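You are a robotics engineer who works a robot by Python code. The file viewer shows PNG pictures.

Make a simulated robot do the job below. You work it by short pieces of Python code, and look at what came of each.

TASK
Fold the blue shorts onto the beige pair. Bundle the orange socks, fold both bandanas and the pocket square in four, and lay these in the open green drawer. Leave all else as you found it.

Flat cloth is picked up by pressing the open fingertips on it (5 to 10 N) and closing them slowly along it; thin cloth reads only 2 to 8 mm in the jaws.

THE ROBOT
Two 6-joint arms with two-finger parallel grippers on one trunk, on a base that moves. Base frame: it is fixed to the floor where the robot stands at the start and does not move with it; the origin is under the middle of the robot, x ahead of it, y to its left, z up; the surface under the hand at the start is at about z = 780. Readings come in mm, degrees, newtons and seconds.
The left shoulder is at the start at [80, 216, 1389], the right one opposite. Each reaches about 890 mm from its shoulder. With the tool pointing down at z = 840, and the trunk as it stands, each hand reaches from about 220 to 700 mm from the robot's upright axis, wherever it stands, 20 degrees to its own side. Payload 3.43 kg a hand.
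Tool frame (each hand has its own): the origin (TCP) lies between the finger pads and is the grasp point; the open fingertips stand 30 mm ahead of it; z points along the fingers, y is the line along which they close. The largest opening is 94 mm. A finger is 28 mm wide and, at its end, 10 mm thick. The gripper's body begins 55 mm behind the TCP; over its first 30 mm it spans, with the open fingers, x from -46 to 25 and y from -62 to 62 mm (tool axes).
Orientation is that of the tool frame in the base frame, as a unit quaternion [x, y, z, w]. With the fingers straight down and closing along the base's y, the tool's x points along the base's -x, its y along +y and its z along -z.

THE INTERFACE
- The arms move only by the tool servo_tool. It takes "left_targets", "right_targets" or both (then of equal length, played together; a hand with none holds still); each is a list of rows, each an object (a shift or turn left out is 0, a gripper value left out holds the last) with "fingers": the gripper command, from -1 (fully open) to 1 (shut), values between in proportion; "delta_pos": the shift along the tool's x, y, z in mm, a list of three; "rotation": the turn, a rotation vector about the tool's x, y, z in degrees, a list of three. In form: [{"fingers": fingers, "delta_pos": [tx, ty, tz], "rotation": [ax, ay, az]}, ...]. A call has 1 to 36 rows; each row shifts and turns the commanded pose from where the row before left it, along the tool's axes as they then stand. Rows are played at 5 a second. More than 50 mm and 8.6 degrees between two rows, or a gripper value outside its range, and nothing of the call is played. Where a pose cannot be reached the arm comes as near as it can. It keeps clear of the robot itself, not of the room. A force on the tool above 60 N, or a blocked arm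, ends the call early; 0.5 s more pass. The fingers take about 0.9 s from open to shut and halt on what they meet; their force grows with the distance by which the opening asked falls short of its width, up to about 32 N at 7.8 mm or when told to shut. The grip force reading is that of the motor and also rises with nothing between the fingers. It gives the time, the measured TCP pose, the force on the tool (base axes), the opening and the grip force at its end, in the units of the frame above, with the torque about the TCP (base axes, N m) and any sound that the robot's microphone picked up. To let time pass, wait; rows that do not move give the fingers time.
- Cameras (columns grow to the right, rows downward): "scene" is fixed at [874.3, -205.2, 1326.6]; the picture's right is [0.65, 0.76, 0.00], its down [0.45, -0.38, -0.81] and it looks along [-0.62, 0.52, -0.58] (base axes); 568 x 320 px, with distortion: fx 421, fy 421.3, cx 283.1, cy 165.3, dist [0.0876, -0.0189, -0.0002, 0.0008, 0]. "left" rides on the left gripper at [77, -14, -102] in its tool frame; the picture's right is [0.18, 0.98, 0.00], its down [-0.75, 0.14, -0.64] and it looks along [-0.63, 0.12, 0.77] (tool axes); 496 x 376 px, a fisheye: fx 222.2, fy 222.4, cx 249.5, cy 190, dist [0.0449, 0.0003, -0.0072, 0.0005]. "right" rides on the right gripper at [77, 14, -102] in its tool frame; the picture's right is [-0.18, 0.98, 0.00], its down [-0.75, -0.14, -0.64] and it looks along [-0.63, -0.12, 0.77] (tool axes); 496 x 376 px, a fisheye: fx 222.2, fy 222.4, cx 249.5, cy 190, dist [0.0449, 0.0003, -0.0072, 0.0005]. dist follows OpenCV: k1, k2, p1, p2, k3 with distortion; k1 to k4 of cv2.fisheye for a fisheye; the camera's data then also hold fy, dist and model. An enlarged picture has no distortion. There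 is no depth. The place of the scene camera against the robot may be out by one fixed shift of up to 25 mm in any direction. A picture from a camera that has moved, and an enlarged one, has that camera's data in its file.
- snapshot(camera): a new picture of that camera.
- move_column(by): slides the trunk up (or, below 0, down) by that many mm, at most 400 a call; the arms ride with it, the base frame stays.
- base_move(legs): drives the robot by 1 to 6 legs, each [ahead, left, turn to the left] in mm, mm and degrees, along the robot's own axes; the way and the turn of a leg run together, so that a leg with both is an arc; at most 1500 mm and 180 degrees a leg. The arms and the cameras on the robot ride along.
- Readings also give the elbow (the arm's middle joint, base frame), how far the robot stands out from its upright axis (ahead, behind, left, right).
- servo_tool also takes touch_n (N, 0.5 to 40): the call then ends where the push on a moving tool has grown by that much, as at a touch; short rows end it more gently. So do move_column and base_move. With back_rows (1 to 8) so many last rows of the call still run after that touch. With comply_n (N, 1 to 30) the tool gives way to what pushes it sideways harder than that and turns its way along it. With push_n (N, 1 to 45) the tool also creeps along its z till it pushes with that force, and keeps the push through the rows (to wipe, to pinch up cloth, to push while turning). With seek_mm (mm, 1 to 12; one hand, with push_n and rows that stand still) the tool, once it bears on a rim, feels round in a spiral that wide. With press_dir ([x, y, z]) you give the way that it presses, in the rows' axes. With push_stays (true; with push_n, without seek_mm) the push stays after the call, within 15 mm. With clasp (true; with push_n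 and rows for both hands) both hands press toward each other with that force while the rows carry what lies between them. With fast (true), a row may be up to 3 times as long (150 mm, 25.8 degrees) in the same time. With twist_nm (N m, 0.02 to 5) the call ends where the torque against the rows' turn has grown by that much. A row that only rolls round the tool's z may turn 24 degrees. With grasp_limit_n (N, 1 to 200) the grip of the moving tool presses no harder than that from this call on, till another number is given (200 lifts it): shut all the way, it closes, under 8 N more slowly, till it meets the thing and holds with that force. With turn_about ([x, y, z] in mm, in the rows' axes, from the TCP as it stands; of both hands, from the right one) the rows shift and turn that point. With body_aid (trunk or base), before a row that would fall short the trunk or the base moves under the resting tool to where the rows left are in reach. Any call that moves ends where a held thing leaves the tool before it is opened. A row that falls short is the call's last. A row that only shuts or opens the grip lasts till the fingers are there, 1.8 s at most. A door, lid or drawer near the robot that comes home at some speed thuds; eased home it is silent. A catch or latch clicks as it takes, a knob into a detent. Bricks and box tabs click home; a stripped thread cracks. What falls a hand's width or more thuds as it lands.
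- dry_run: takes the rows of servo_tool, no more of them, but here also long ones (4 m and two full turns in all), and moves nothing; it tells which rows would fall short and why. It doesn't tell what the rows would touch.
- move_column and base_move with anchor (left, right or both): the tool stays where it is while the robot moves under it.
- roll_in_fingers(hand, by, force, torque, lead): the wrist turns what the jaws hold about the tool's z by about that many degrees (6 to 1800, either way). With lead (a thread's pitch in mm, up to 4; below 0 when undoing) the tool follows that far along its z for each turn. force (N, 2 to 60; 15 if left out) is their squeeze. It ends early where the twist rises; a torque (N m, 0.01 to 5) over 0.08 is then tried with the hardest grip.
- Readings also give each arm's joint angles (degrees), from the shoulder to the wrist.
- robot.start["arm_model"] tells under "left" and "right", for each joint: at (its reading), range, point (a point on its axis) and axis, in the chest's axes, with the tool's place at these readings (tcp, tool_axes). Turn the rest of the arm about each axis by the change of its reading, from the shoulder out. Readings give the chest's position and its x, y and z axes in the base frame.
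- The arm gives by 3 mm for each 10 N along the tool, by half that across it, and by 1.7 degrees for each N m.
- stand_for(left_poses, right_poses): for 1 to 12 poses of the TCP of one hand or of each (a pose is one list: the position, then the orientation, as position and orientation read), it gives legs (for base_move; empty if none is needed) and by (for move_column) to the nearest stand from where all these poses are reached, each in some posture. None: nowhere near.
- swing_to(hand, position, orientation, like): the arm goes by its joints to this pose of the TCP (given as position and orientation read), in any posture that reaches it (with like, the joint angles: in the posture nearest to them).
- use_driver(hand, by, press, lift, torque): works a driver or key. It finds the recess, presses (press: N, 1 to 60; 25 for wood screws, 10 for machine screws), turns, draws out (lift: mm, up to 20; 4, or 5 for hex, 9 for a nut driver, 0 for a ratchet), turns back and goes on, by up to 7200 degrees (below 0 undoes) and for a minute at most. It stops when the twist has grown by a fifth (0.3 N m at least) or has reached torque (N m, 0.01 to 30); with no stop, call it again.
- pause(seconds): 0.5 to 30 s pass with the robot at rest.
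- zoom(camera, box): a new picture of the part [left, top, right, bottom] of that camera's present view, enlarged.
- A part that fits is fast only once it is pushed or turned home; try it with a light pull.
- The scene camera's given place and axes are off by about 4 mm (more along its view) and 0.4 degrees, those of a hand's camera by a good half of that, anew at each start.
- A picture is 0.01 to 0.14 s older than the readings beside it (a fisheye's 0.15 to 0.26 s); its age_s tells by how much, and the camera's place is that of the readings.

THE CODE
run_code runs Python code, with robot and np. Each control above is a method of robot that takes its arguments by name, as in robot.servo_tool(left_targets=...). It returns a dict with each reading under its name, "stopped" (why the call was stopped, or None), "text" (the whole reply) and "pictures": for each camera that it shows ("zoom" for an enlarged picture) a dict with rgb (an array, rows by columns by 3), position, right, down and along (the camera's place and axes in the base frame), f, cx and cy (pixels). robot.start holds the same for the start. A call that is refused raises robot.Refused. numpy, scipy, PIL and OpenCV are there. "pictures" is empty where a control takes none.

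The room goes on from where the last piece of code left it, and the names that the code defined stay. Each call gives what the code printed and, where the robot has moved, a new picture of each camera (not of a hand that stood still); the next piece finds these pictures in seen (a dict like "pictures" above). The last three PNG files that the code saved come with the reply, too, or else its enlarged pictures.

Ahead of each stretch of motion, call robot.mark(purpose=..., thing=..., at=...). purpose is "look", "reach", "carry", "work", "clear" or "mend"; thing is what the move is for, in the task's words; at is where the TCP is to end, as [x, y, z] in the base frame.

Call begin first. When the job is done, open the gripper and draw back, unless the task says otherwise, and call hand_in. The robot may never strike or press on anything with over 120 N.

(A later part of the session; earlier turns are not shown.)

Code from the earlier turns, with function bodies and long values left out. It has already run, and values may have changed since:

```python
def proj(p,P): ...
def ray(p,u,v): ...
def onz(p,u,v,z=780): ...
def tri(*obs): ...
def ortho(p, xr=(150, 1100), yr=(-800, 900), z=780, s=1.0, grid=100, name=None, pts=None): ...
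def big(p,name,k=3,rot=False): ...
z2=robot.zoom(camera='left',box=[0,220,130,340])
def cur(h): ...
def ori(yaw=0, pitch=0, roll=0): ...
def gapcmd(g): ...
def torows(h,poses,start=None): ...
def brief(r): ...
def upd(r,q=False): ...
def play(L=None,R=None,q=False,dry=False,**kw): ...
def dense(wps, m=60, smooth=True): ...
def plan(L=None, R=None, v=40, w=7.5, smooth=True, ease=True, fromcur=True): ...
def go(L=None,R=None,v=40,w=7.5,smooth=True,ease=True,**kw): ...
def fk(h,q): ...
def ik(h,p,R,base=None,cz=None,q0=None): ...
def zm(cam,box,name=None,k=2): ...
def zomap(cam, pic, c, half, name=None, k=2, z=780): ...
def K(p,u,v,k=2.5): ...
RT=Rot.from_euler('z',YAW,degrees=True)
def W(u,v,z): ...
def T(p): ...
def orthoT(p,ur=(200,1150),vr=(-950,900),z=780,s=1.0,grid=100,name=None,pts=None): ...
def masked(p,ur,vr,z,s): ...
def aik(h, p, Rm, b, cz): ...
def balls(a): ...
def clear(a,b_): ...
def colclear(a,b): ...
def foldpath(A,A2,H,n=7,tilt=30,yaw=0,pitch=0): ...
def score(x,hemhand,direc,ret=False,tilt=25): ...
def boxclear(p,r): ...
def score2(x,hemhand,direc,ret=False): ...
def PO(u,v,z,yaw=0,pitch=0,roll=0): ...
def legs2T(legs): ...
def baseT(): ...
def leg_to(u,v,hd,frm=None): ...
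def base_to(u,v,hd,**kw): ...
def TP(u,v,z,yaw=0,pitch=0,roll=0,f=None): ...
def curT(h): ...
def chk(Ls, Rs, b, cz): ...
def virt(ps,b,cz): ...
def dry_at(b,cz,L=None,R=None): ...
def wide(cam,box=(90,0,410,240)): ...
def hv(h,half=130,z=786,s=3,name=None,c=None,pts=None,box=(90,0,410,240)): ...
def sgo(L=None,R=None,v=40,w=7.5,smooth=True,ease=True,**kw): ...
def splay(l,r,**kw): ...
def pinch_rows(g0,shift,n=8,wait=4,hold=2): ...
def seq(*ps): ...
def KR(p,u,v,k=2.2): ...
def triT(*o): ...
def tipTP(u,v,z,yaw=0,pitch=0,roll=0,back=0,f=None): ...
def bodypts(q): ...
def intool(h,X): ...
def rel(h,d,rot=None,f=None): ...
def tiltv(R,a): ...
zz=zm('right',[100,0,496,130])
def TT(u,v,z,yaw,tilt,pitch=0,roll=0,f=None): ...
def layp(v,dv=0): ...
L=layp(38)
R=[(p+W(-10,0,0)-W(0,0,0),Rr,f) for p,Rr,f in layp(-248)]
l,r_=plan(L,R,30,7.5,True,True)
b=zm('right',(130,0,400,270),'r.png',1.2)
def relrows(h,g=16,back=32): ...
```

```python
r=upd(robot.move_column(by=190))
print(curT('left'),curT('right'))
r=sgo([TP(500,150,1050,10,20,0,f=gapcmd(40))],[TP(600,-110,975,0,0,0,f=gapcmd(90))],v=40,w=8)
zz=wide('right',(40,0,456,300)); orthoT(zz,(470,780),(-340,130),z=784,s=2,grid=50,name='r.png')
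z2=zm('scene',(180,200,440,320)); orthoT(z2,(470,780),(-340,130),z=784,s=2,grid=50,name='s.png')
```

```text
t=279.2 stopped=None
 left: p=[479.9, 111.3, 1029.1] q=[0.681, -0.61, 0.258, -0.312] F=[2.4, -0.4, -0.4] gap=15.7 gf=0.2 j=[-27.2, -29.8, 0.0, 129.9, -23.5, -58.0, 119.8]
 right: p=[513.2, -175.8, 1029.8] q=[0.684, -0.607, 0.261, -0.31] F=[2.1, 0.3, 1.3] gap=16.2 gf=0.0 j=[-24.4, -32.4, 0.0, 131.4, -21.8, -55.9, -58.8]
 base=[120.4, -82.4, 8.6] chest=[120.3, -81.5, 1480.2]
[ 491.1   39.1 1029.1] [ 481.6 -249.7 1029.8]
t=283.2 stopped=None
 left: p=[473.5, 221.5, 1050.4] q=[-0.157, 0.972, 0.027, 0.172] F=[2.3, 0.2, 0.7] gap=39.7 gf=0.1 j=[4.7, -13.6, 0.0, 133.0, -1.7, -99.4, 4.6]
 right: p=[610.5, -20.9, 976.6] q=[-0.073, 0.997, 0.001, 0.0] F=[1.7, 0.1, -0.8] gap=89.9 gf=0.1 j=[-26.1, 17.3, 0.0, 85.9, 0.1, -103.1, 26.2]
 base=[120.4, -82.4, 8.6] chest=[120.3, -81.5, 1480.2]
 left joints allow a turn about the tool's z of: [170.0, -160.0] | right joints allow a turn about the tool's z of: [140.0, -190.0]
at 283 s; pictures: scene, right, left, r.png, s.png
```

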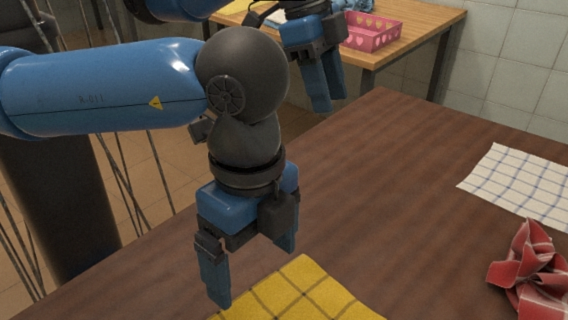

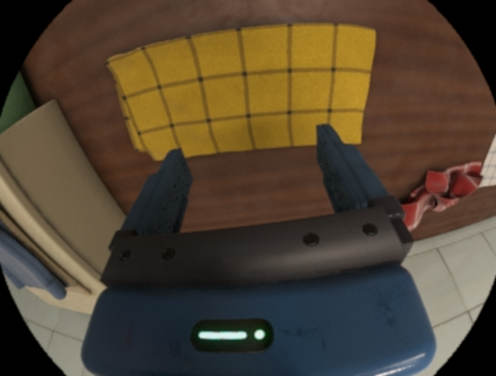

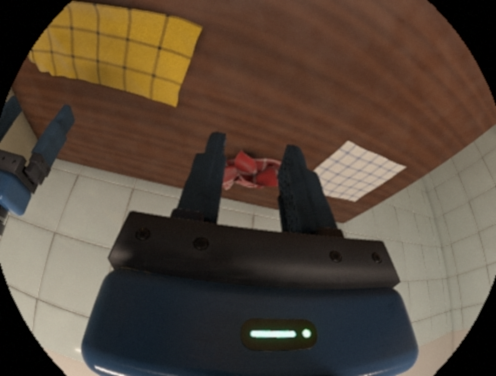

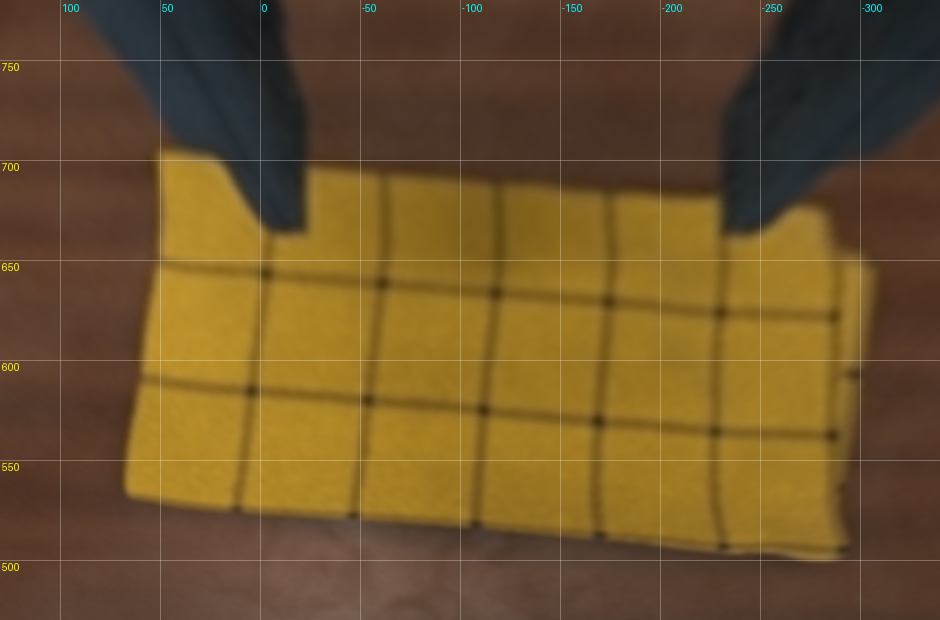

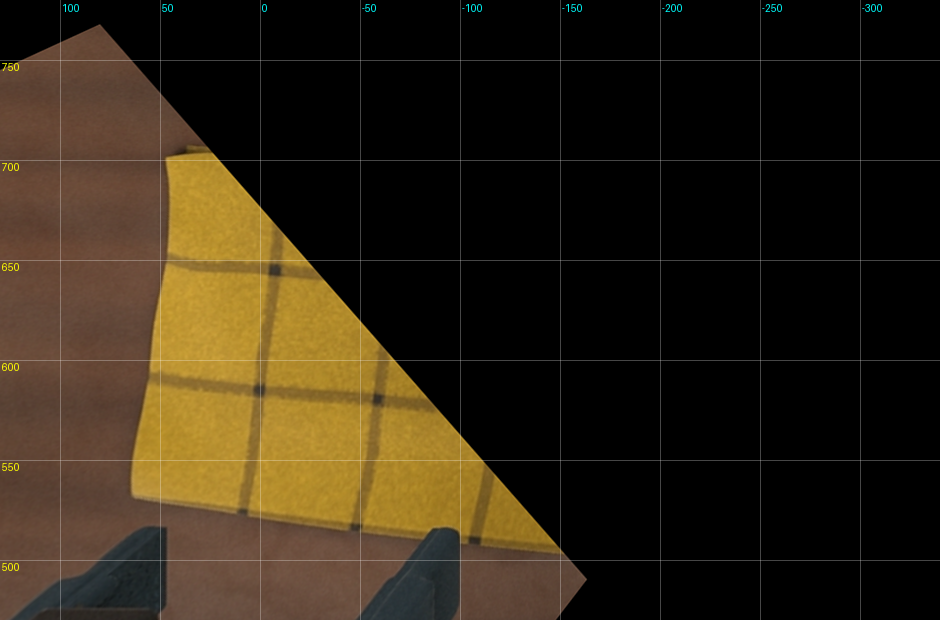

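```python
robot.mark(purpose='reach',thing='yellow bandana',at=[float(x) for x in W(603,-117,812)])
r=sgo(None,[TP(603,-117,860,-5,0,0,f=gapcmd(74)),TP(603,-117,820,-5,0,0,f=gapcmd(74))],v=35)
r=upd(robot.servo_tool(right_targets=pinch_rows(74,0,n=12,wait=4),push_n=8))
b=zm('right',(130,20,370,260),'r.png',1.2)
print(curT('right'))
```

```text
t=284.8 stopped=None
 left: p=[473.6, 221.7, 1050.0] q=[-0.157, 0.972, 0.027, 0.172] F=[2.2, 0.2, 0.9] gap=39.7 gf=0.1 j=[4.7, -13.6, 0.0, 133.0, -1.7, -99.4, 4.5]
 right: p=[613.7, -26.2, 819.4] q=[-0.031, 1.0, 0.002, -0.001] F=[1.2, 0.3, 1.4] gap=74.0 gf=0.0 j=[-25.2, 21.9, 0.0, 50.2, 0.2, -72.0, 30.1]
 base=[120.4, -82.4, 8.6] chest=[120.7, -81.3, 1480.2]
 right joints allow a turn about the tool's z of: [140.0, -200.0]
t=295.6 stopped=None
 left: p=[472.8, 221.3, 1050.5] q=[-0.157, 0.972, 0.027, 0.172] F=[2.3, -1.5, -0.7] gap=39.7 gf=0.2 j=[4.7, -13.6, 0.0, 133.0, -1.7, -99.4, 4.5]
 right: p=[614.4, -25.4, 811.4] q=[-0.029, 1.0, 0.001, 0.003] F=[0.4, -1.8, 7.7] gap=1.9 gf=32.5 j=[-25.4, 23.1, 0.0, 46.6, 0.0, -69.4, 30.6]
 base=[120.4, -82.4, 8.6] chest=[119.5, -81.9, 1480.2]
 right joints allow a turn about the tool's z of: [140.0, -200.0]
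[ 603.9 -115.9  811.4]
at 296 s; pictures: scene, right, r.png
```

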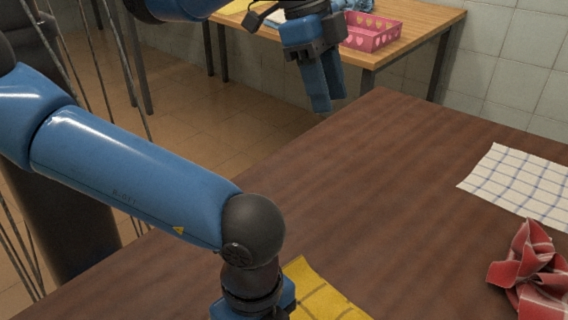

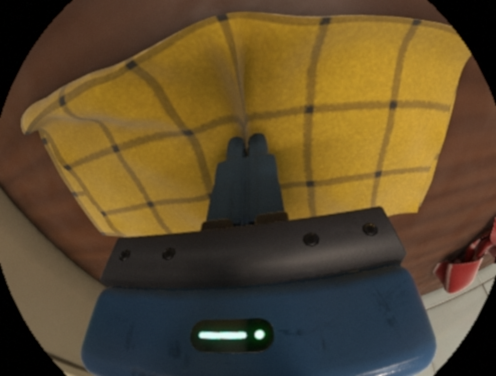

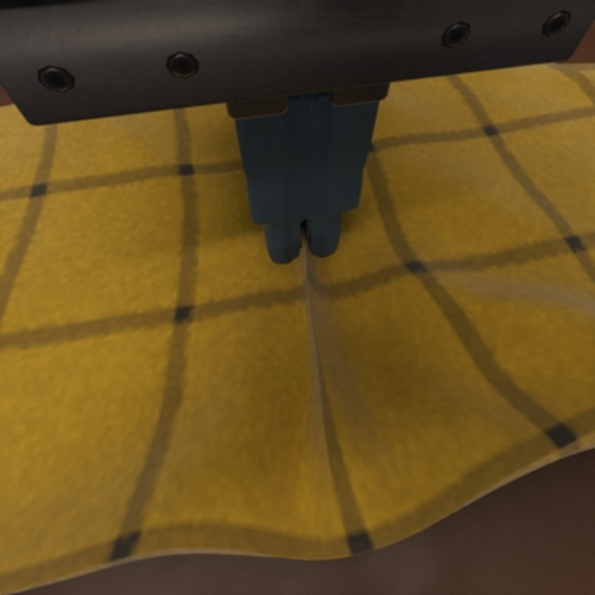

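```python
zz=robot.snapshot(camera='right')['pictures']['right']; orthoT(zz,(470,780),(-340,130),z=784,s=2,grid=50,name='r.png',pts=[curT('right')])
z2=zm('scene',(180,200,440,320)); orthoT(z2,(470,780),(-340,130),z=784,s=2,grid=50,name='s.png')
b=zm('right',(205,100,285,180),'r2.png',1.2)
```

```text
at 296 s; pictures: r.png, s.png, r2.png
```

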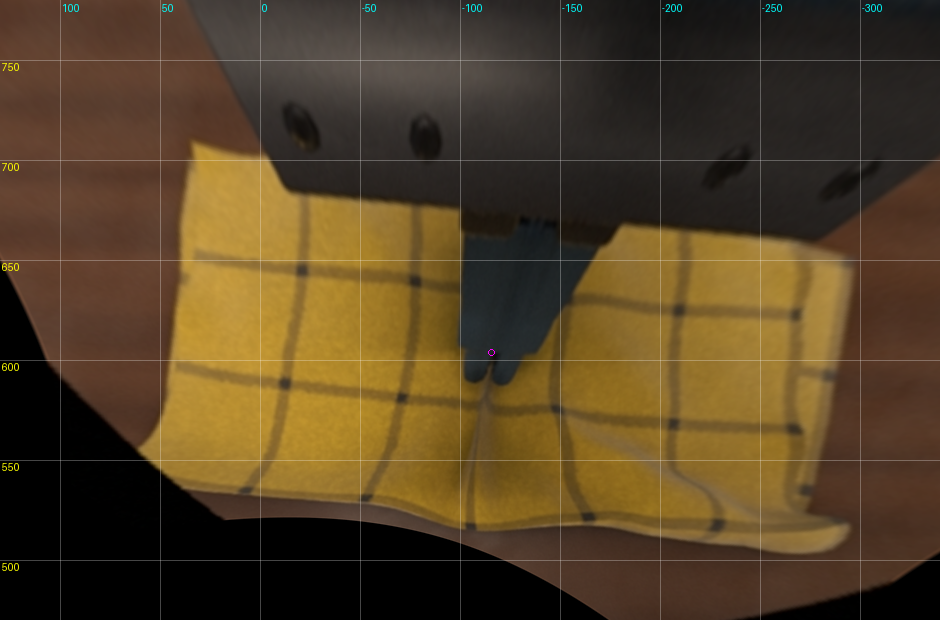

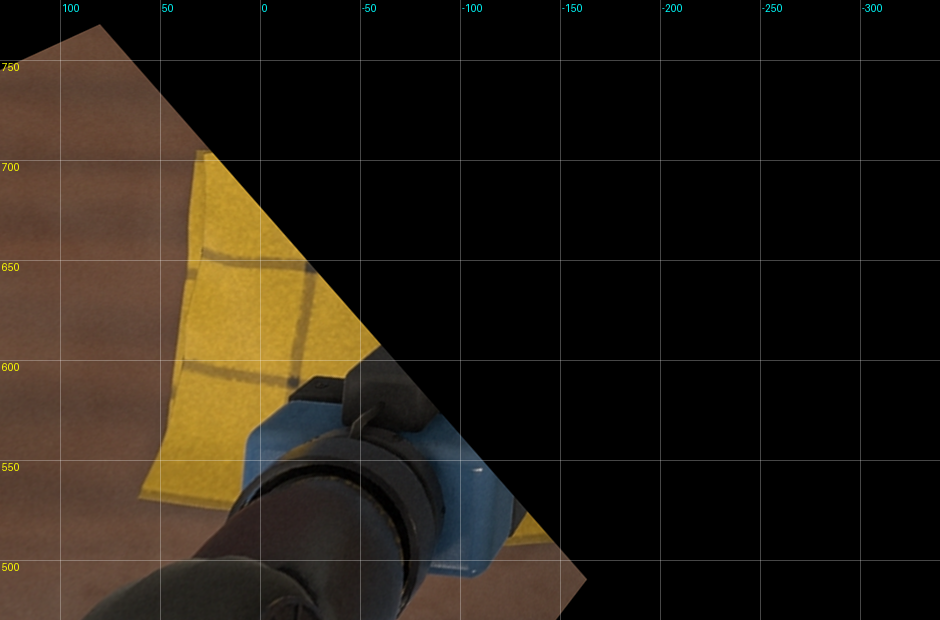

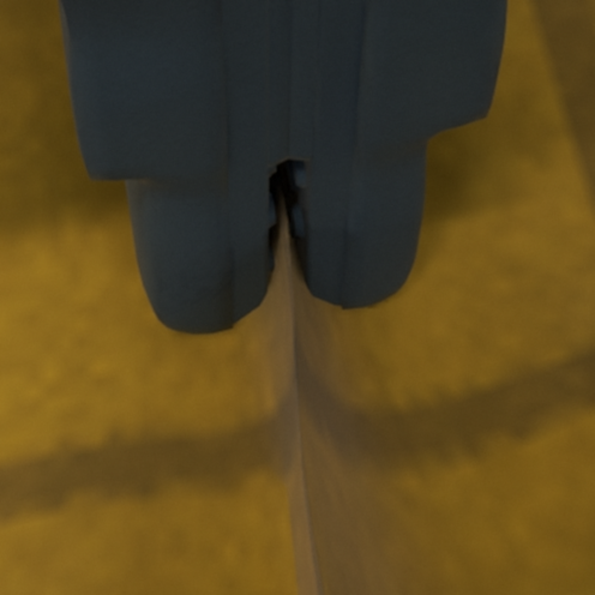

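```python
robot.mark(purpose='work',thing='yellow bandana',at=[float(x) for x in W(600,-117,1010)])
r=sgo(None,[TP(604,-116,850,-5,0,0),TP(600,-117,1010,-3,8,0)],v=22)
b=zm('right',(130,20,370,260),'r.png',1.2)
a=zm('left',(0,20,200,220),'l.png',1.2)
z2=zm('scene',(140,170,400,320),'s.png',1.3)
```

```text
t=298.3 stopped=None
 left: p=[473.4, 221.6, 1050.2] q=[-0.157, 0.972, 0.027, 0.172] F=[1.5, -0.6, -0.9] gap=39.7 gf=0.0 j=[4.7, -13.6, 0.0, 133.0, -1.7, -99.4, 4.5]
 right: p=[610.7, -27.8, 1007.1] q=[-0.05, 0.997, 0.003, 0.065] F=[2.0, -1.1, 0.8] gap=1.9 gf=32.0 j=[-27.0, 13.8, 0.0, 96.1, -3.8, -103.3, 28.6]
 base=[120.4, -82.4, 8.6] chest=[120.4, -81.4, 1480.2]
 right joints allow a turn about the tool's z of: [140.0, -200.0]
at 299 s; pictures: scene, right, r.png, l.png, s.png
```

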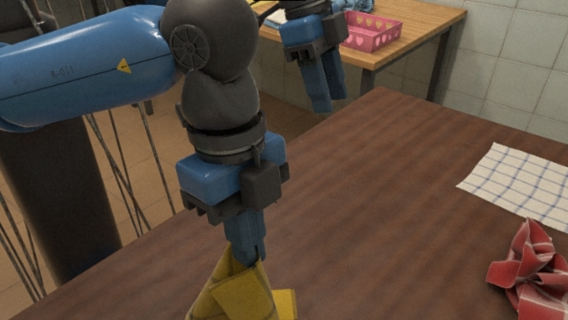

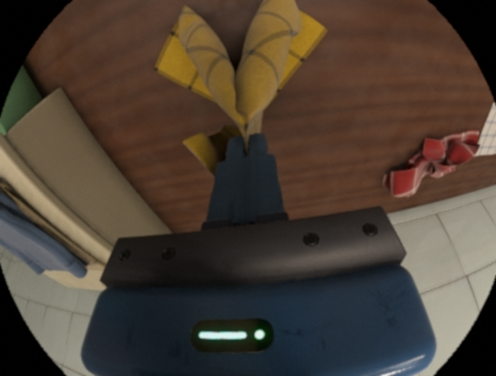

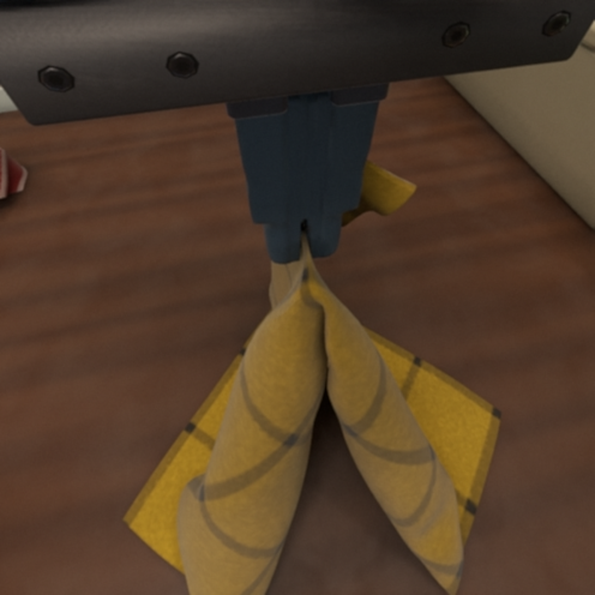

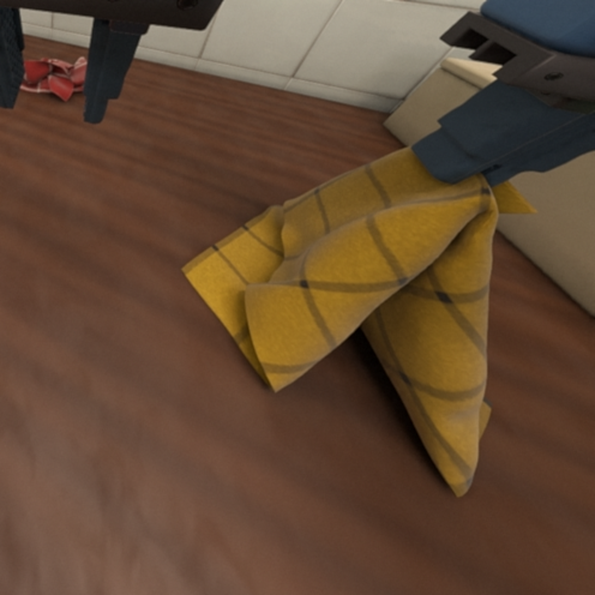

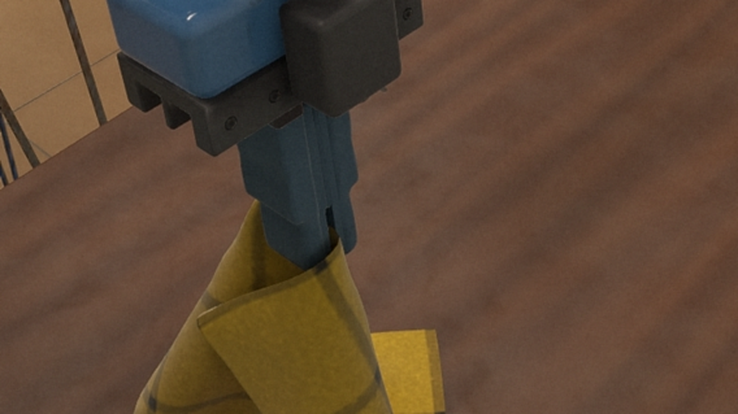

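```python
b=zm('right',(140,0,340,200),'r.png',1.6)
a=zm('left',(10,30,150,170),'l.png',1.6)
z2=zm('scene',(170,230,330,320),'s.png',1.3)
print(b['rgb'].shape,a['rgb'].shape,z2['rgb'].shape)
```

```text
(496, 496, 3) (496, 496, 3) (319, 568, 3)
at 300 s; pictures: r.png, l.png, s.png
```

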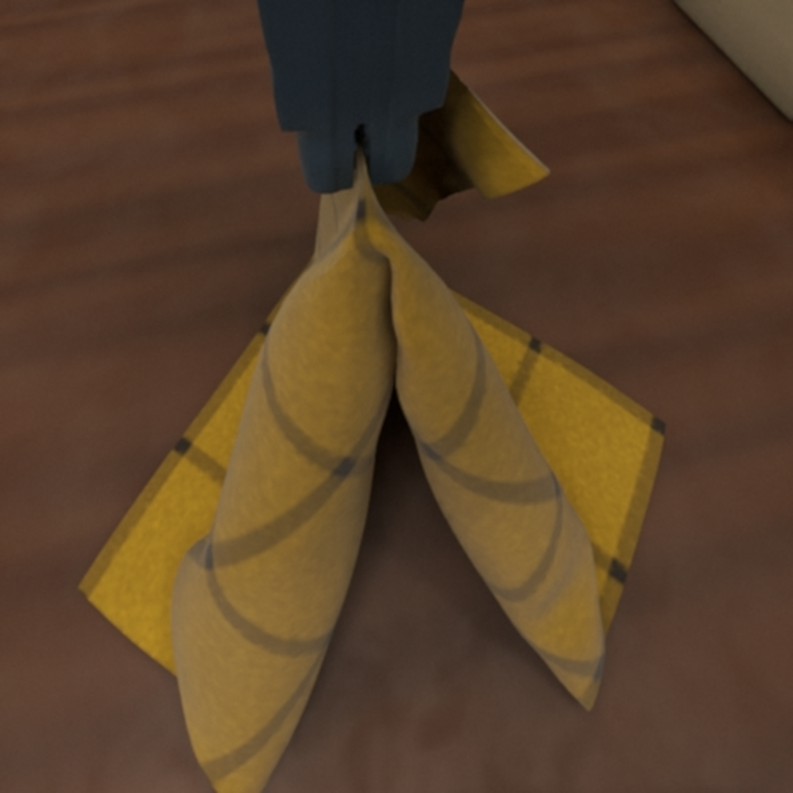

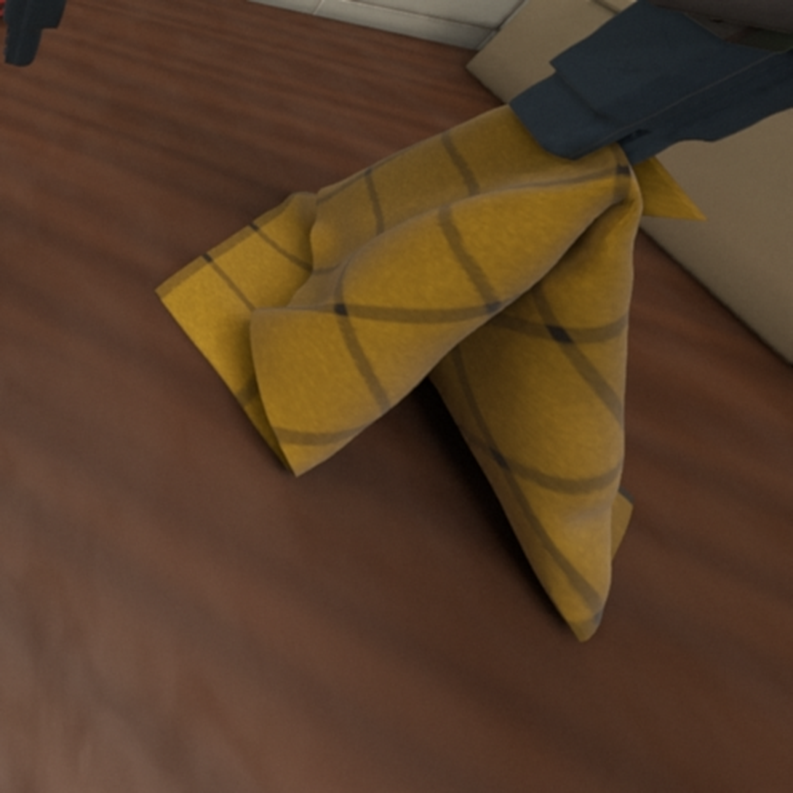

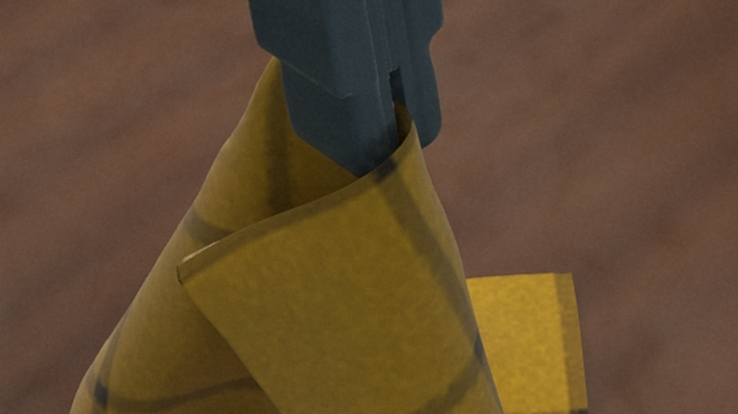

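```python
print('grip',curT('right'))
print('left low corner',triT(KR(b,80,590,1.6),KR(a,156,291,1.6),K(z2,571,273,1.3)))
print('right low corner',triT(KR(b,665,425,1.6),KR(a,632,505,1.6)), T(onz(*KR(b,665,425,1.6),781)))
print('right tube tip',triT(KR(b,590,710,1.6),KR(a,586,641,1.6)))
print('left tube tip',T(onz(*KR(a,297,476,1.6),783)))
print('flap tip',triT(KR(b,549,173,1.6),KR(a,706,219,1.6),K(z2,178,268,1.3)))
for px in [(182,446),(265,328),(535,345),(618,572)]: print(px,T(onz(*KR(b,*px,1.6),782)))
```

```text
grip [ 599.9 -117.8 1007.1]
left low corner (array([566.4,   2.5, 779.4]), array([0.7, 2. , 2.5]))
right low corner (array([ 564.7, -249. ,  770.5]), array([0.2, 0.2])) [ 563.1 -244.1  781. ]
right tube tip (array([ 494.7, -167.9,  789.3]), array([0.6, 0.6]))
left tube tip [504.8 -62.7 783. ]
flap tip (array([ 589.5, -166.3,  961.7]), array([1. , 2.7, 3.6]))
(182, 446) [604.7 -37.2 782. ]
(265, 328) [645.8 -78.9 782. ]
(535, 345) [ 607.1 -203.4  782. ]
(618, 572) [ 523.7 -197.9  782. ]
at 300 s; pictures: none, as the robot has not moved
```

```python
robot.mark(purpose='mend',thing='yellow bandana',at=[float(x) for x in W(420,-122,828)])
r=sgo(None,[TP(520,-120,945,-2,6,0),TP(455,-122,870,0,3,0),TP(420,-122,828,0,0,0)],v=28)
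r=splay(None,[TP(420,-122,828,0,0,0,f=gapcmd(24)),TP(420,-122,832,0,0,0,f=gapcmd(34)),TP(420,-122,845,0,0,0,f=gapcmd(34))],q=True)
r=sgo([TP(560,20,990,30,5,0,f=gapcmd(56))],[TP(425,-130,890,0,0,0,f=gapcmd(40)),TP(540,-240,985,-30,0,0,f=gapcmd(56))],v=40)
zz=wide('right',(40,0,456,300)); orthoT(zz,(330,740),(-320,80),z=783,s=2,grid=50,name='r.png')
zl=wide('left',(40,0,456,300)); orthoT(zl,(330,740),(-320,80),z=783,s=2,grid=50,name='l.png')
```

```text
t=302.9 stopped=None
 left: p=[473.4, 221.6, 1050.2] q=[-0.157, 0.972, 0.027, 0.172] F=[1.5, -0.6, -1.1] gap=39.7 gf=0.1 j=[4.7, -13.6, 0.0, 133.0, -1.7, -99.4, 4.5]
 right: p=[434.3, -57.8, 826.6] q=[-0.073, 0.997, 0.001, 0.002] F=[1.9, -0.6, 0.8] gap=1.9 gf=32.3 j=[-39.5, -6.8, 0.0, 88.2, -0.1, -81.1, 39.7]
 base=[120.4, -82.4, 8.6] chest=[120.4, -81.5, 1480.2]
 right joints allow a turn about the tool's z of: [130.0, -210.0]
t=305.5 stopped=None
 left: p=[551.1, 102.7, 990.2] q=[-0.329, 0.943, 0.014, 0.042] F=[0.2, -1.6, -0.1] gap=55.6 gf=0.0 j=[-16.6, 4.0, 0.0, 105.9, -3.8, -106.3, 45.4]
 right: p=[439.2, -65.0, 889.8] q=[-0.073, 0.997, -0.002, -0.002] F=[2.0, -0.5, 0.8] gap=40.0 gf=0.1 j=[-37.8, -8.5, 0.0, 101.3, -0.1, -93.1, 38.0]
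 base=[120.4, -82.4, 8.6] chest=[119.9, -81.2, 1480.2]
 left joints allow a turn about the tool's z of: [210.0, -120.0] | right joints allow a turn about the tool's z of: [130.0, -210.0]
at 306 s; pictures: scene, right, left, r.png, l.png
```

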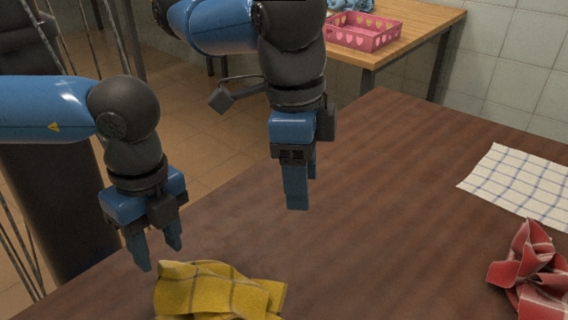

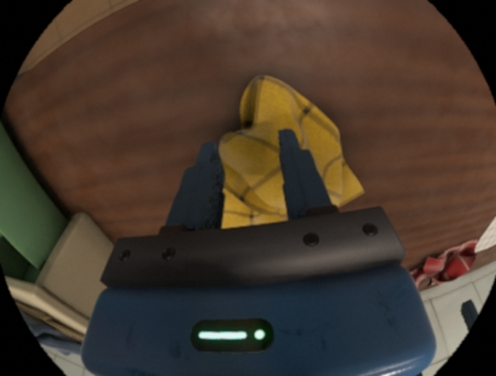

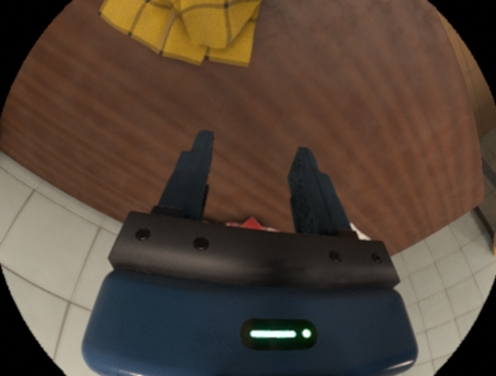

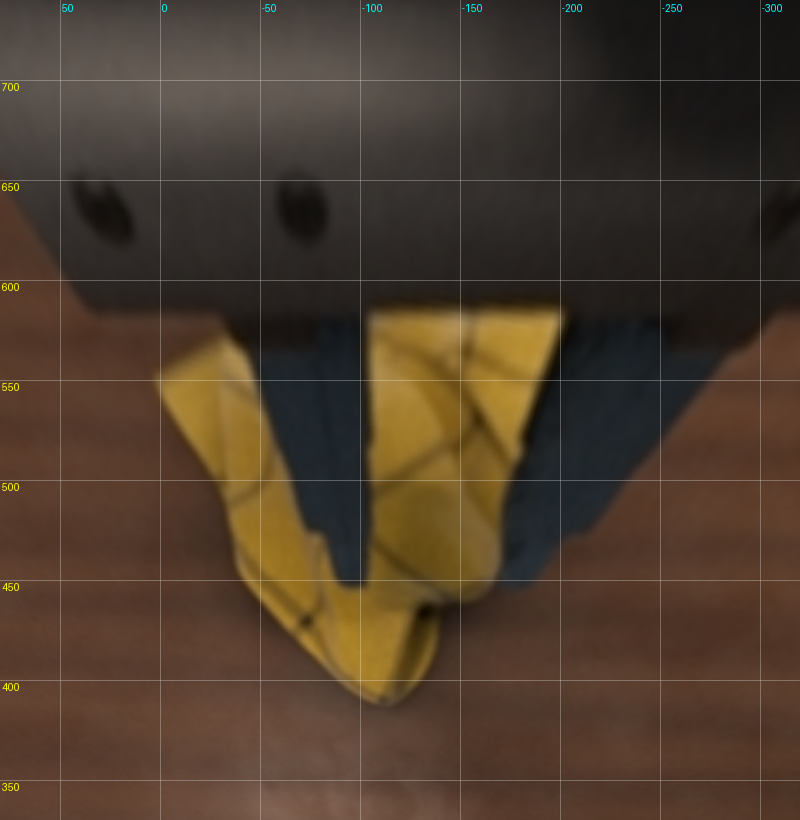

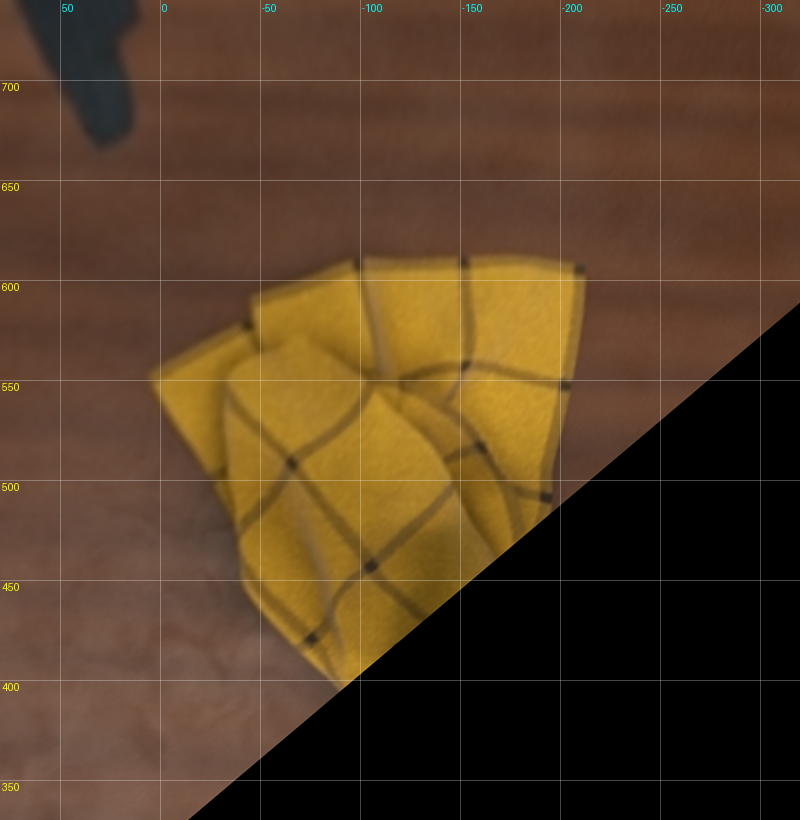

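```python
sc=robot.snapshot(camera='scene')['pictures']['scene']
s1=zm('scene',(150,240,300,320),'s.png',1.6)
pl=robot.snapshot(camera='left')['pictures']['left']
a=zm('left',(170,0,290,80),'l.png',1.8)
pr=robot.snapshot(camera='right')['pictures']['right']
b=zm('right',(280,110,390,220),'r.png',1.4)
```

```text
at 306 s; pictures: s.png, l.png, r.png
```

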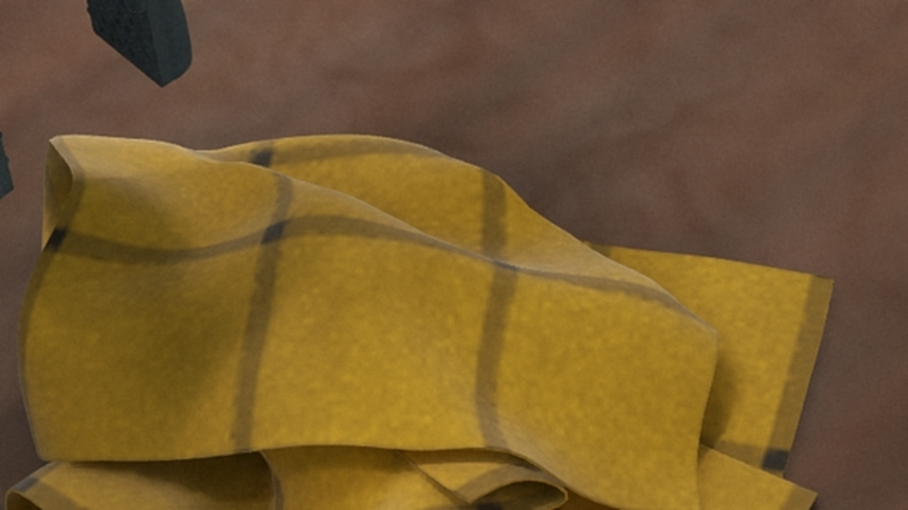

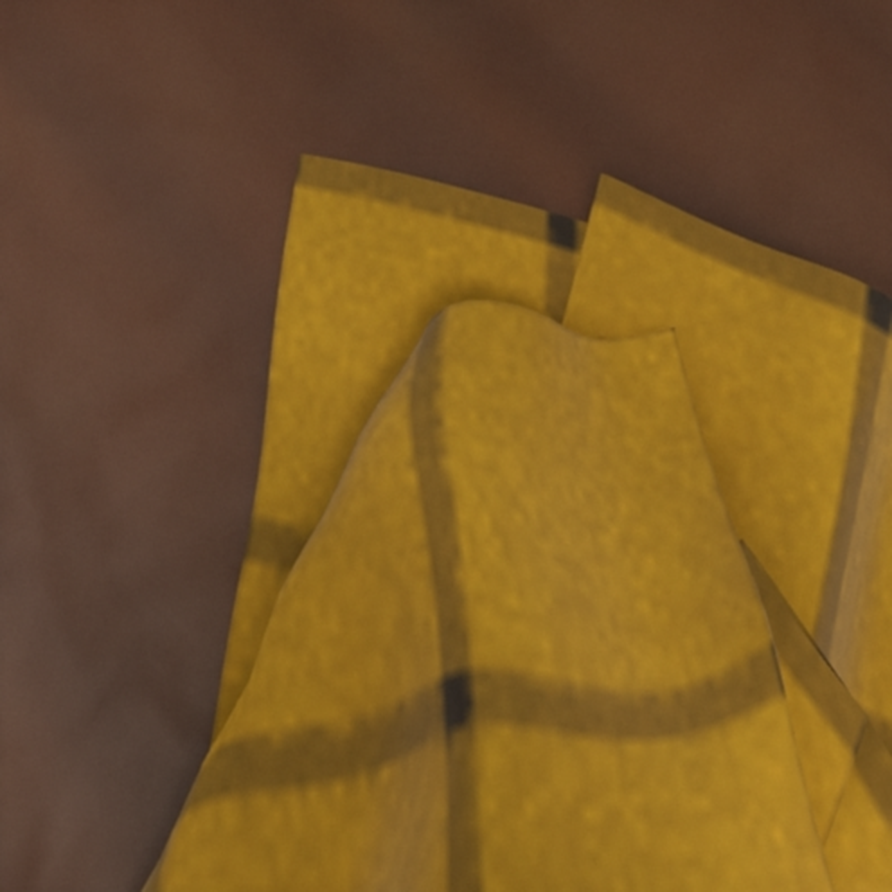

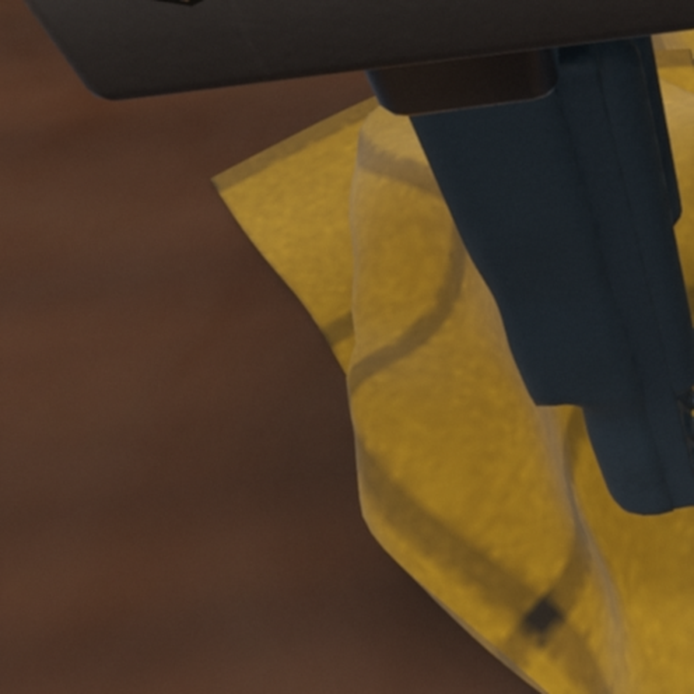

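```python
print('corner',triT(KR(a,303,155,1.8),K(s1,833,280,1.6),KR(b,213,180,1.4)), T(onz(*KR(a,303,155,1.8),782)))
print('square',triT(KR(a,562,230,1.8),K(s1,775,460,1.6)))
print('pleat',triT(KR(a,603,175,1.8),K(s1,817,494,1.6)))
print('pile',triT(KR(a,445,308,1.8),K(s1,716,335,1.6)))
a2=zm('left',(90,0,190,70),'l.png',1.6)
```

```text
corner (array([552.3,   4.2, 780.3]), array([2.6, 3.2, 0.7])) [552.9   6.4 782. ]
square (array([576.8, -45.7, 777.8]), array([3.1, 3.1]))
pleat (array([591.1, -46.8, 778.9]), array([2.8, 2.8]))
pile (array([547.5, -34.9, 790.4]), array([3.1, 3.1]))
at 306 s; pictures: l.png
```

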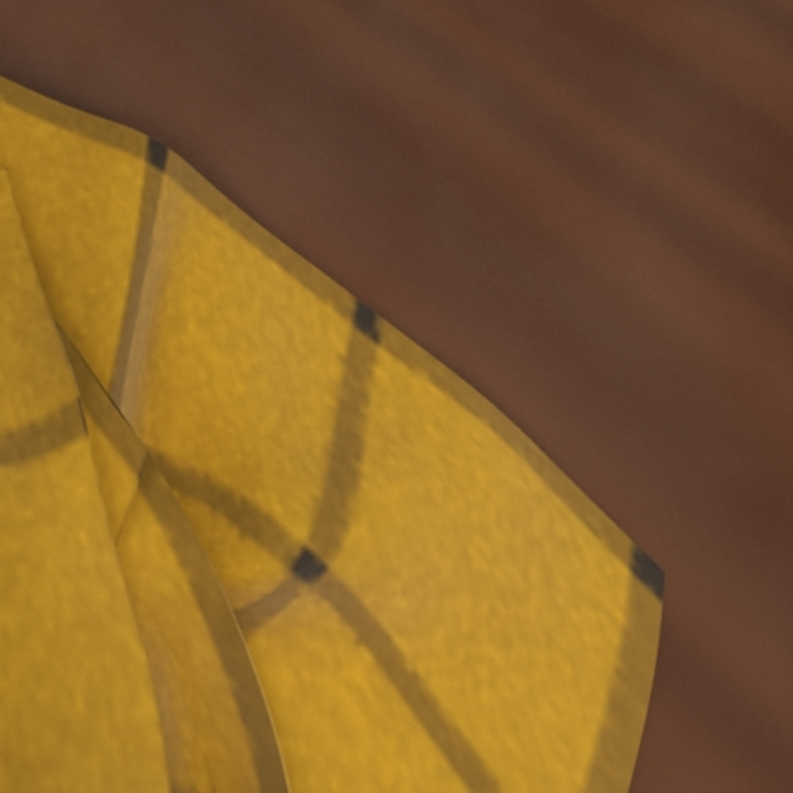

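```python
def tv(h,uu,vv,zz,yaw,pitch,roll):
    p,R,_=tipTP(uu,vv,zz,yaw,pitch,roll); return RT.inv().apply(p),(RT.inv()*R).as_matrix()
def cost1(h,p,Rm,b,cz):
    a=aik(h,p,Rm,b,cz); j1=a['j'][0]*(1 if h=='right' else -1)*1.0
    inward = -a['j'][0] if h=='left' else a['j'][0]
    D=np.linalg.norm(a['W']-a['S'])
    m=min((672-D)/5,112-a['j'][3],(52-inward),(135-a['j'][2]))
    return m,a
best=[]
vt=0
path=[(85,1141,(20,30,40,50,60)),(20,1112,(20,30,40,50,60)),(-190,940,(0,10,20,30,40)),(-80,880,(0,10,20,30)),(-11,790,(0,10,20))]
for hd in (30,45,60,75,90):
  for ub in (-20,40,100):
    for dv in (350,400,450,500,550,600,650):
      for cz in (1300,1350,1400,1450,1500):
        b=(ub,-dv,hd); tot=1e9; ch=[]
        for (vv,zz,ps) in path:
            bb=(-1e9,)
            for pt in ps:
                mL=max((cost1('left',*tv('left',299,vv,zz,90,pt,rl),b,cz)[0],rl) for rl in ((0,-15,-30) if zz>800 else (0,-10)))
                mR=cost1('right',*tv('right',573,vv,zz,90,pt,0),b,cz)[0]
                bb=max(bb,(min(mL[0],mR),pt,mL[1]))
            tot=min(tot,bb[0]); ch.append(bb[1:])
            if tot<-5: break
        best.append((round(tot,1),b,cz,ch))
best.sort(key=lambda x:-x[0])
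for x in best[:14]: print(x)
```

```text
(np.float64(7.3), (100, -550, 75), 1400, [(50, -30), (50, -30), (20, -30), (20, -30), (20, -10)])
(np.float64(6.0), (100, -500, 60), 1400, [(60, 0), (60, 0), (20, -30), (20, -30), (20, -10)])
(np.float64(6.0), (100, -600, 75), 1350, [(60, -30), (60, -30), (30, -30), (30, -30), (20, -10)])
(np.float64(5.5), (100, -600, 75), 1300, [(60, -30), (60, -30), (40, -30), (30, -30), (20, -10)])
(np.float64(4.8), (100, -500, 75), 1450, [(50, -30), (40, -30), (10, -30), (10, -30), (20, -10)])
(np.float64(4.3), (100, -550, 60), 1350, [(60, 0), (60, 0), (30, -30), (30, -15), (20, -10)])
(np.float64(4.1), (40, -550, 60), 1300, [(60, -15), (60, -15), (30, -30), (30, -30), (20, -10)])
(np.float64(3.8), (100, -450, 60), 1450, [(60, 0), (50, -15), (10, -30), (10, -30), (20, -10)])
(np.float64(3.8), (40, -600, 75), 1300, [(60, -30), (60, -30), (30, -30), (30, -30), (20, -10)])
(np.float64(3.0), (100, -650, 75), 1300, [(60, -30), (60, -30), (40, -30), (30, -30), (20, -10)])
(np.float64(2.5), (100, -550, 60), 1300, [(60, -15), (60, 0), (30, -15), (30, -15), (20, -10)])
(np.float64(2.5), (40, -550, 75), 1400, [(50, -30), (50, -30), (20, -30), (10, -30), (20, -10)])
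(np.float64(2.3), (100, -450, 75), 1500, [(40, -30), (40, -30), (0, -30), (0, -30), (20, -10)])
(np.float64(2.1), (40, -500, 75), 1450, [(40, -30), (40, -30), (0, -30), (10, -30), (20, -10)])
at 306 s; pictures: none, as the robot has not moved
```

```python
robot.mark(purpose='mend',thing='yellow bandana',at=[float(x) for x in W(559,-19,815)])
r=sgo([TP(559,-10,930,31,0,0,f=gapcmd(40)),TP(559,-19,865,31,0,0),TP(559,-19,822,31,0,0)],
      [TP(500,-170,905,-5,0,0,f=gapcmd(50)),TP(590,-182,868,-5,0,0),TP(595,-181,822,-5,0,0)],v=35)
hv('left',half=70,z=782,s=5,name='l.png'); hv('right',half=70,z=782,s=5,name='r.png')
a=zm('left',(170,50,330,210),'l2.png',1.3)
```

```text
t=307.6 stopped=None
 left: p=[556.1, 63.7, 822.6] q=[-0.34, 0.941, 0.001, 0.002] F=[1.6, -2.2, 0.5] gap=39.7 gf=0.0 j=[-20.2, 8.9, 0.0, 69.5, -0.1, -78.2, 51.4]
 right: p=[615.8, -90.7, 822.5] q=[-0.035, 0.999, 0.001, 0.001] F=[0.7, 0.0, 0.2] gap=50.0 gf=0.0 j=[-18.0, 15.1, 0.0, 61.0, 0.1, -75.9, 22.6]
 base=[120.4, -82.4, 8.6] chest=[120.3, -81.6, 1480.2]
 left joints allow a turn about the tool's z of: [220.0, -120.0] | right joints allow a turn about the tool's z of: [150.0, -190.0]
at 308 s; pictures: scene, right, left, l.png, r.png, l2.png
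```

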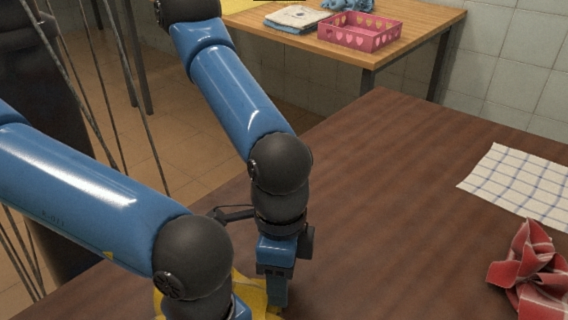

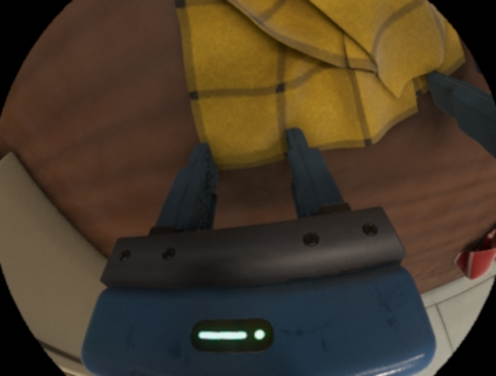

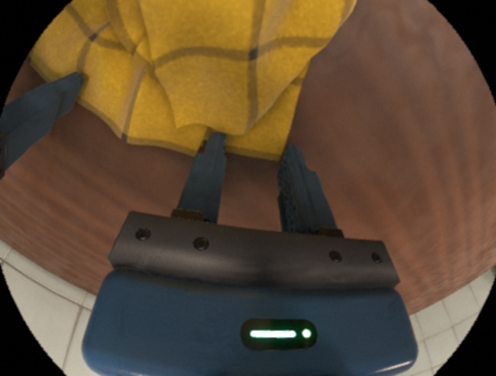

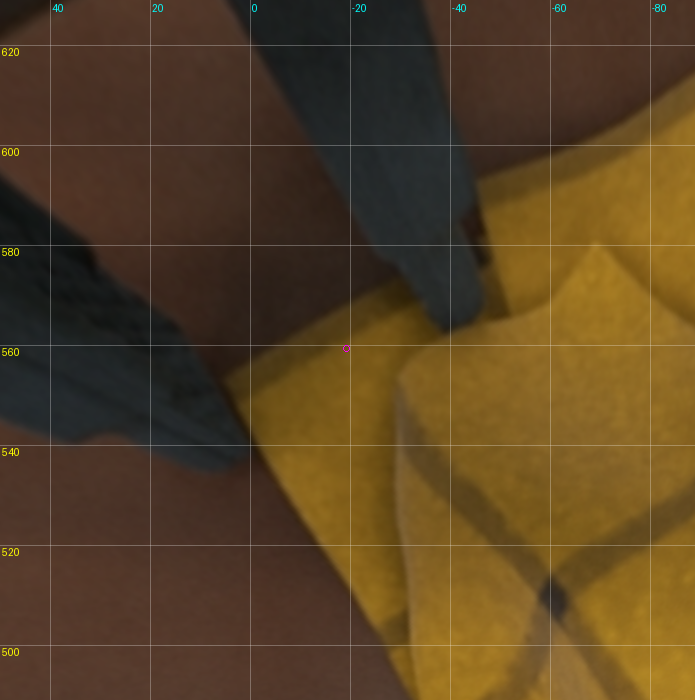

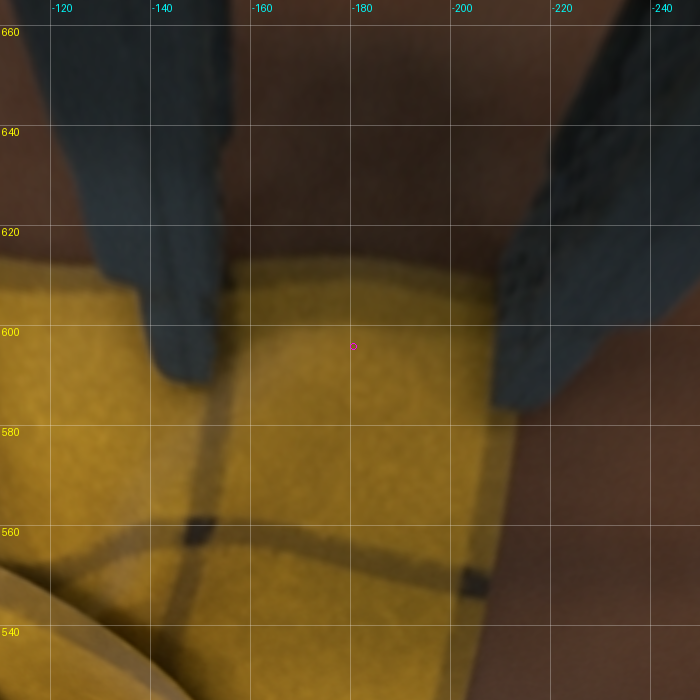

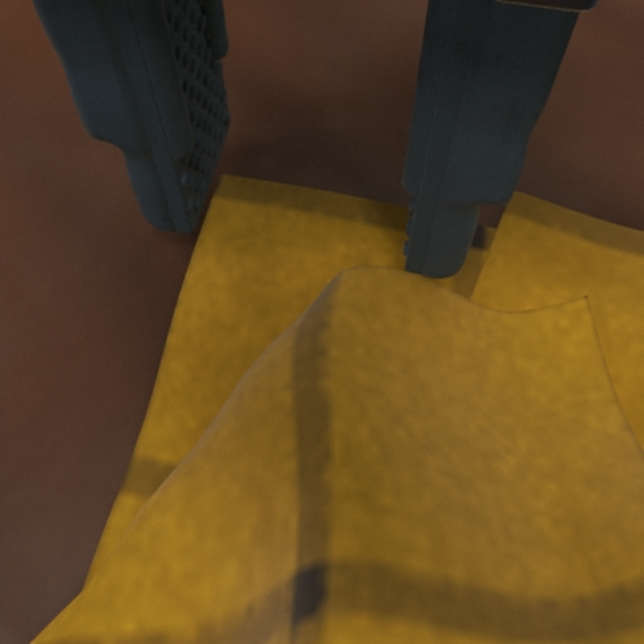

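```python
r=splay([TP(560,-21,818,31,0,0,f=gapcmd(40))],[TP(596,-177,818,-5,0,0,f=gapcmd(50))],q=True)
r=upd(robot.servo_tool(left_targets=pinch_rows(40,0,n=7,wait=3),right_targets=pinch_rows(50,0,n=7,wait=3),push_n=8))
a=zm('left',(170,50,330,210),'l.png',1.3); b=zm('right',(170,50,330,210),'r.png',1.3)
print(curT('left'),curT('right'))
```

```text
t=314.3 stopped=None
 left: p=[557.2, 62.1, 811.3] q=[-0.335, 0.942, -0.003, -0.002] F=[1.8, -2.1, 7.7] gap=10.5 gf=31.1 j=[-20.1, 10.1, 0.0, 65.6, 0.4, -75.7, 50.6]
 right: p=[615.8, -86.2, 811.2] q=[-0.031, 1.0, 0.0, 0.003] F=[-0.2, -0.9, 7.4] gap=2.2 gf=20.7 j=[-18.6, 16.5, 0.0, 56.7, -0.1, -72.9, 23.6]
 base=[120.4, -82.4, 8.6] chest=[119.0, -81.8, 1480.2]
 left joints allow a turn about the tool's z of: [220.0, -120.0] | right joints allow a turn about the tool's z of: [140.0, -190.0]
[560.3 -20.9 811.3] [ 596.3 -176.3  811.2]
at 314 s; pictures: scene, right, left, l.png, r.png
```

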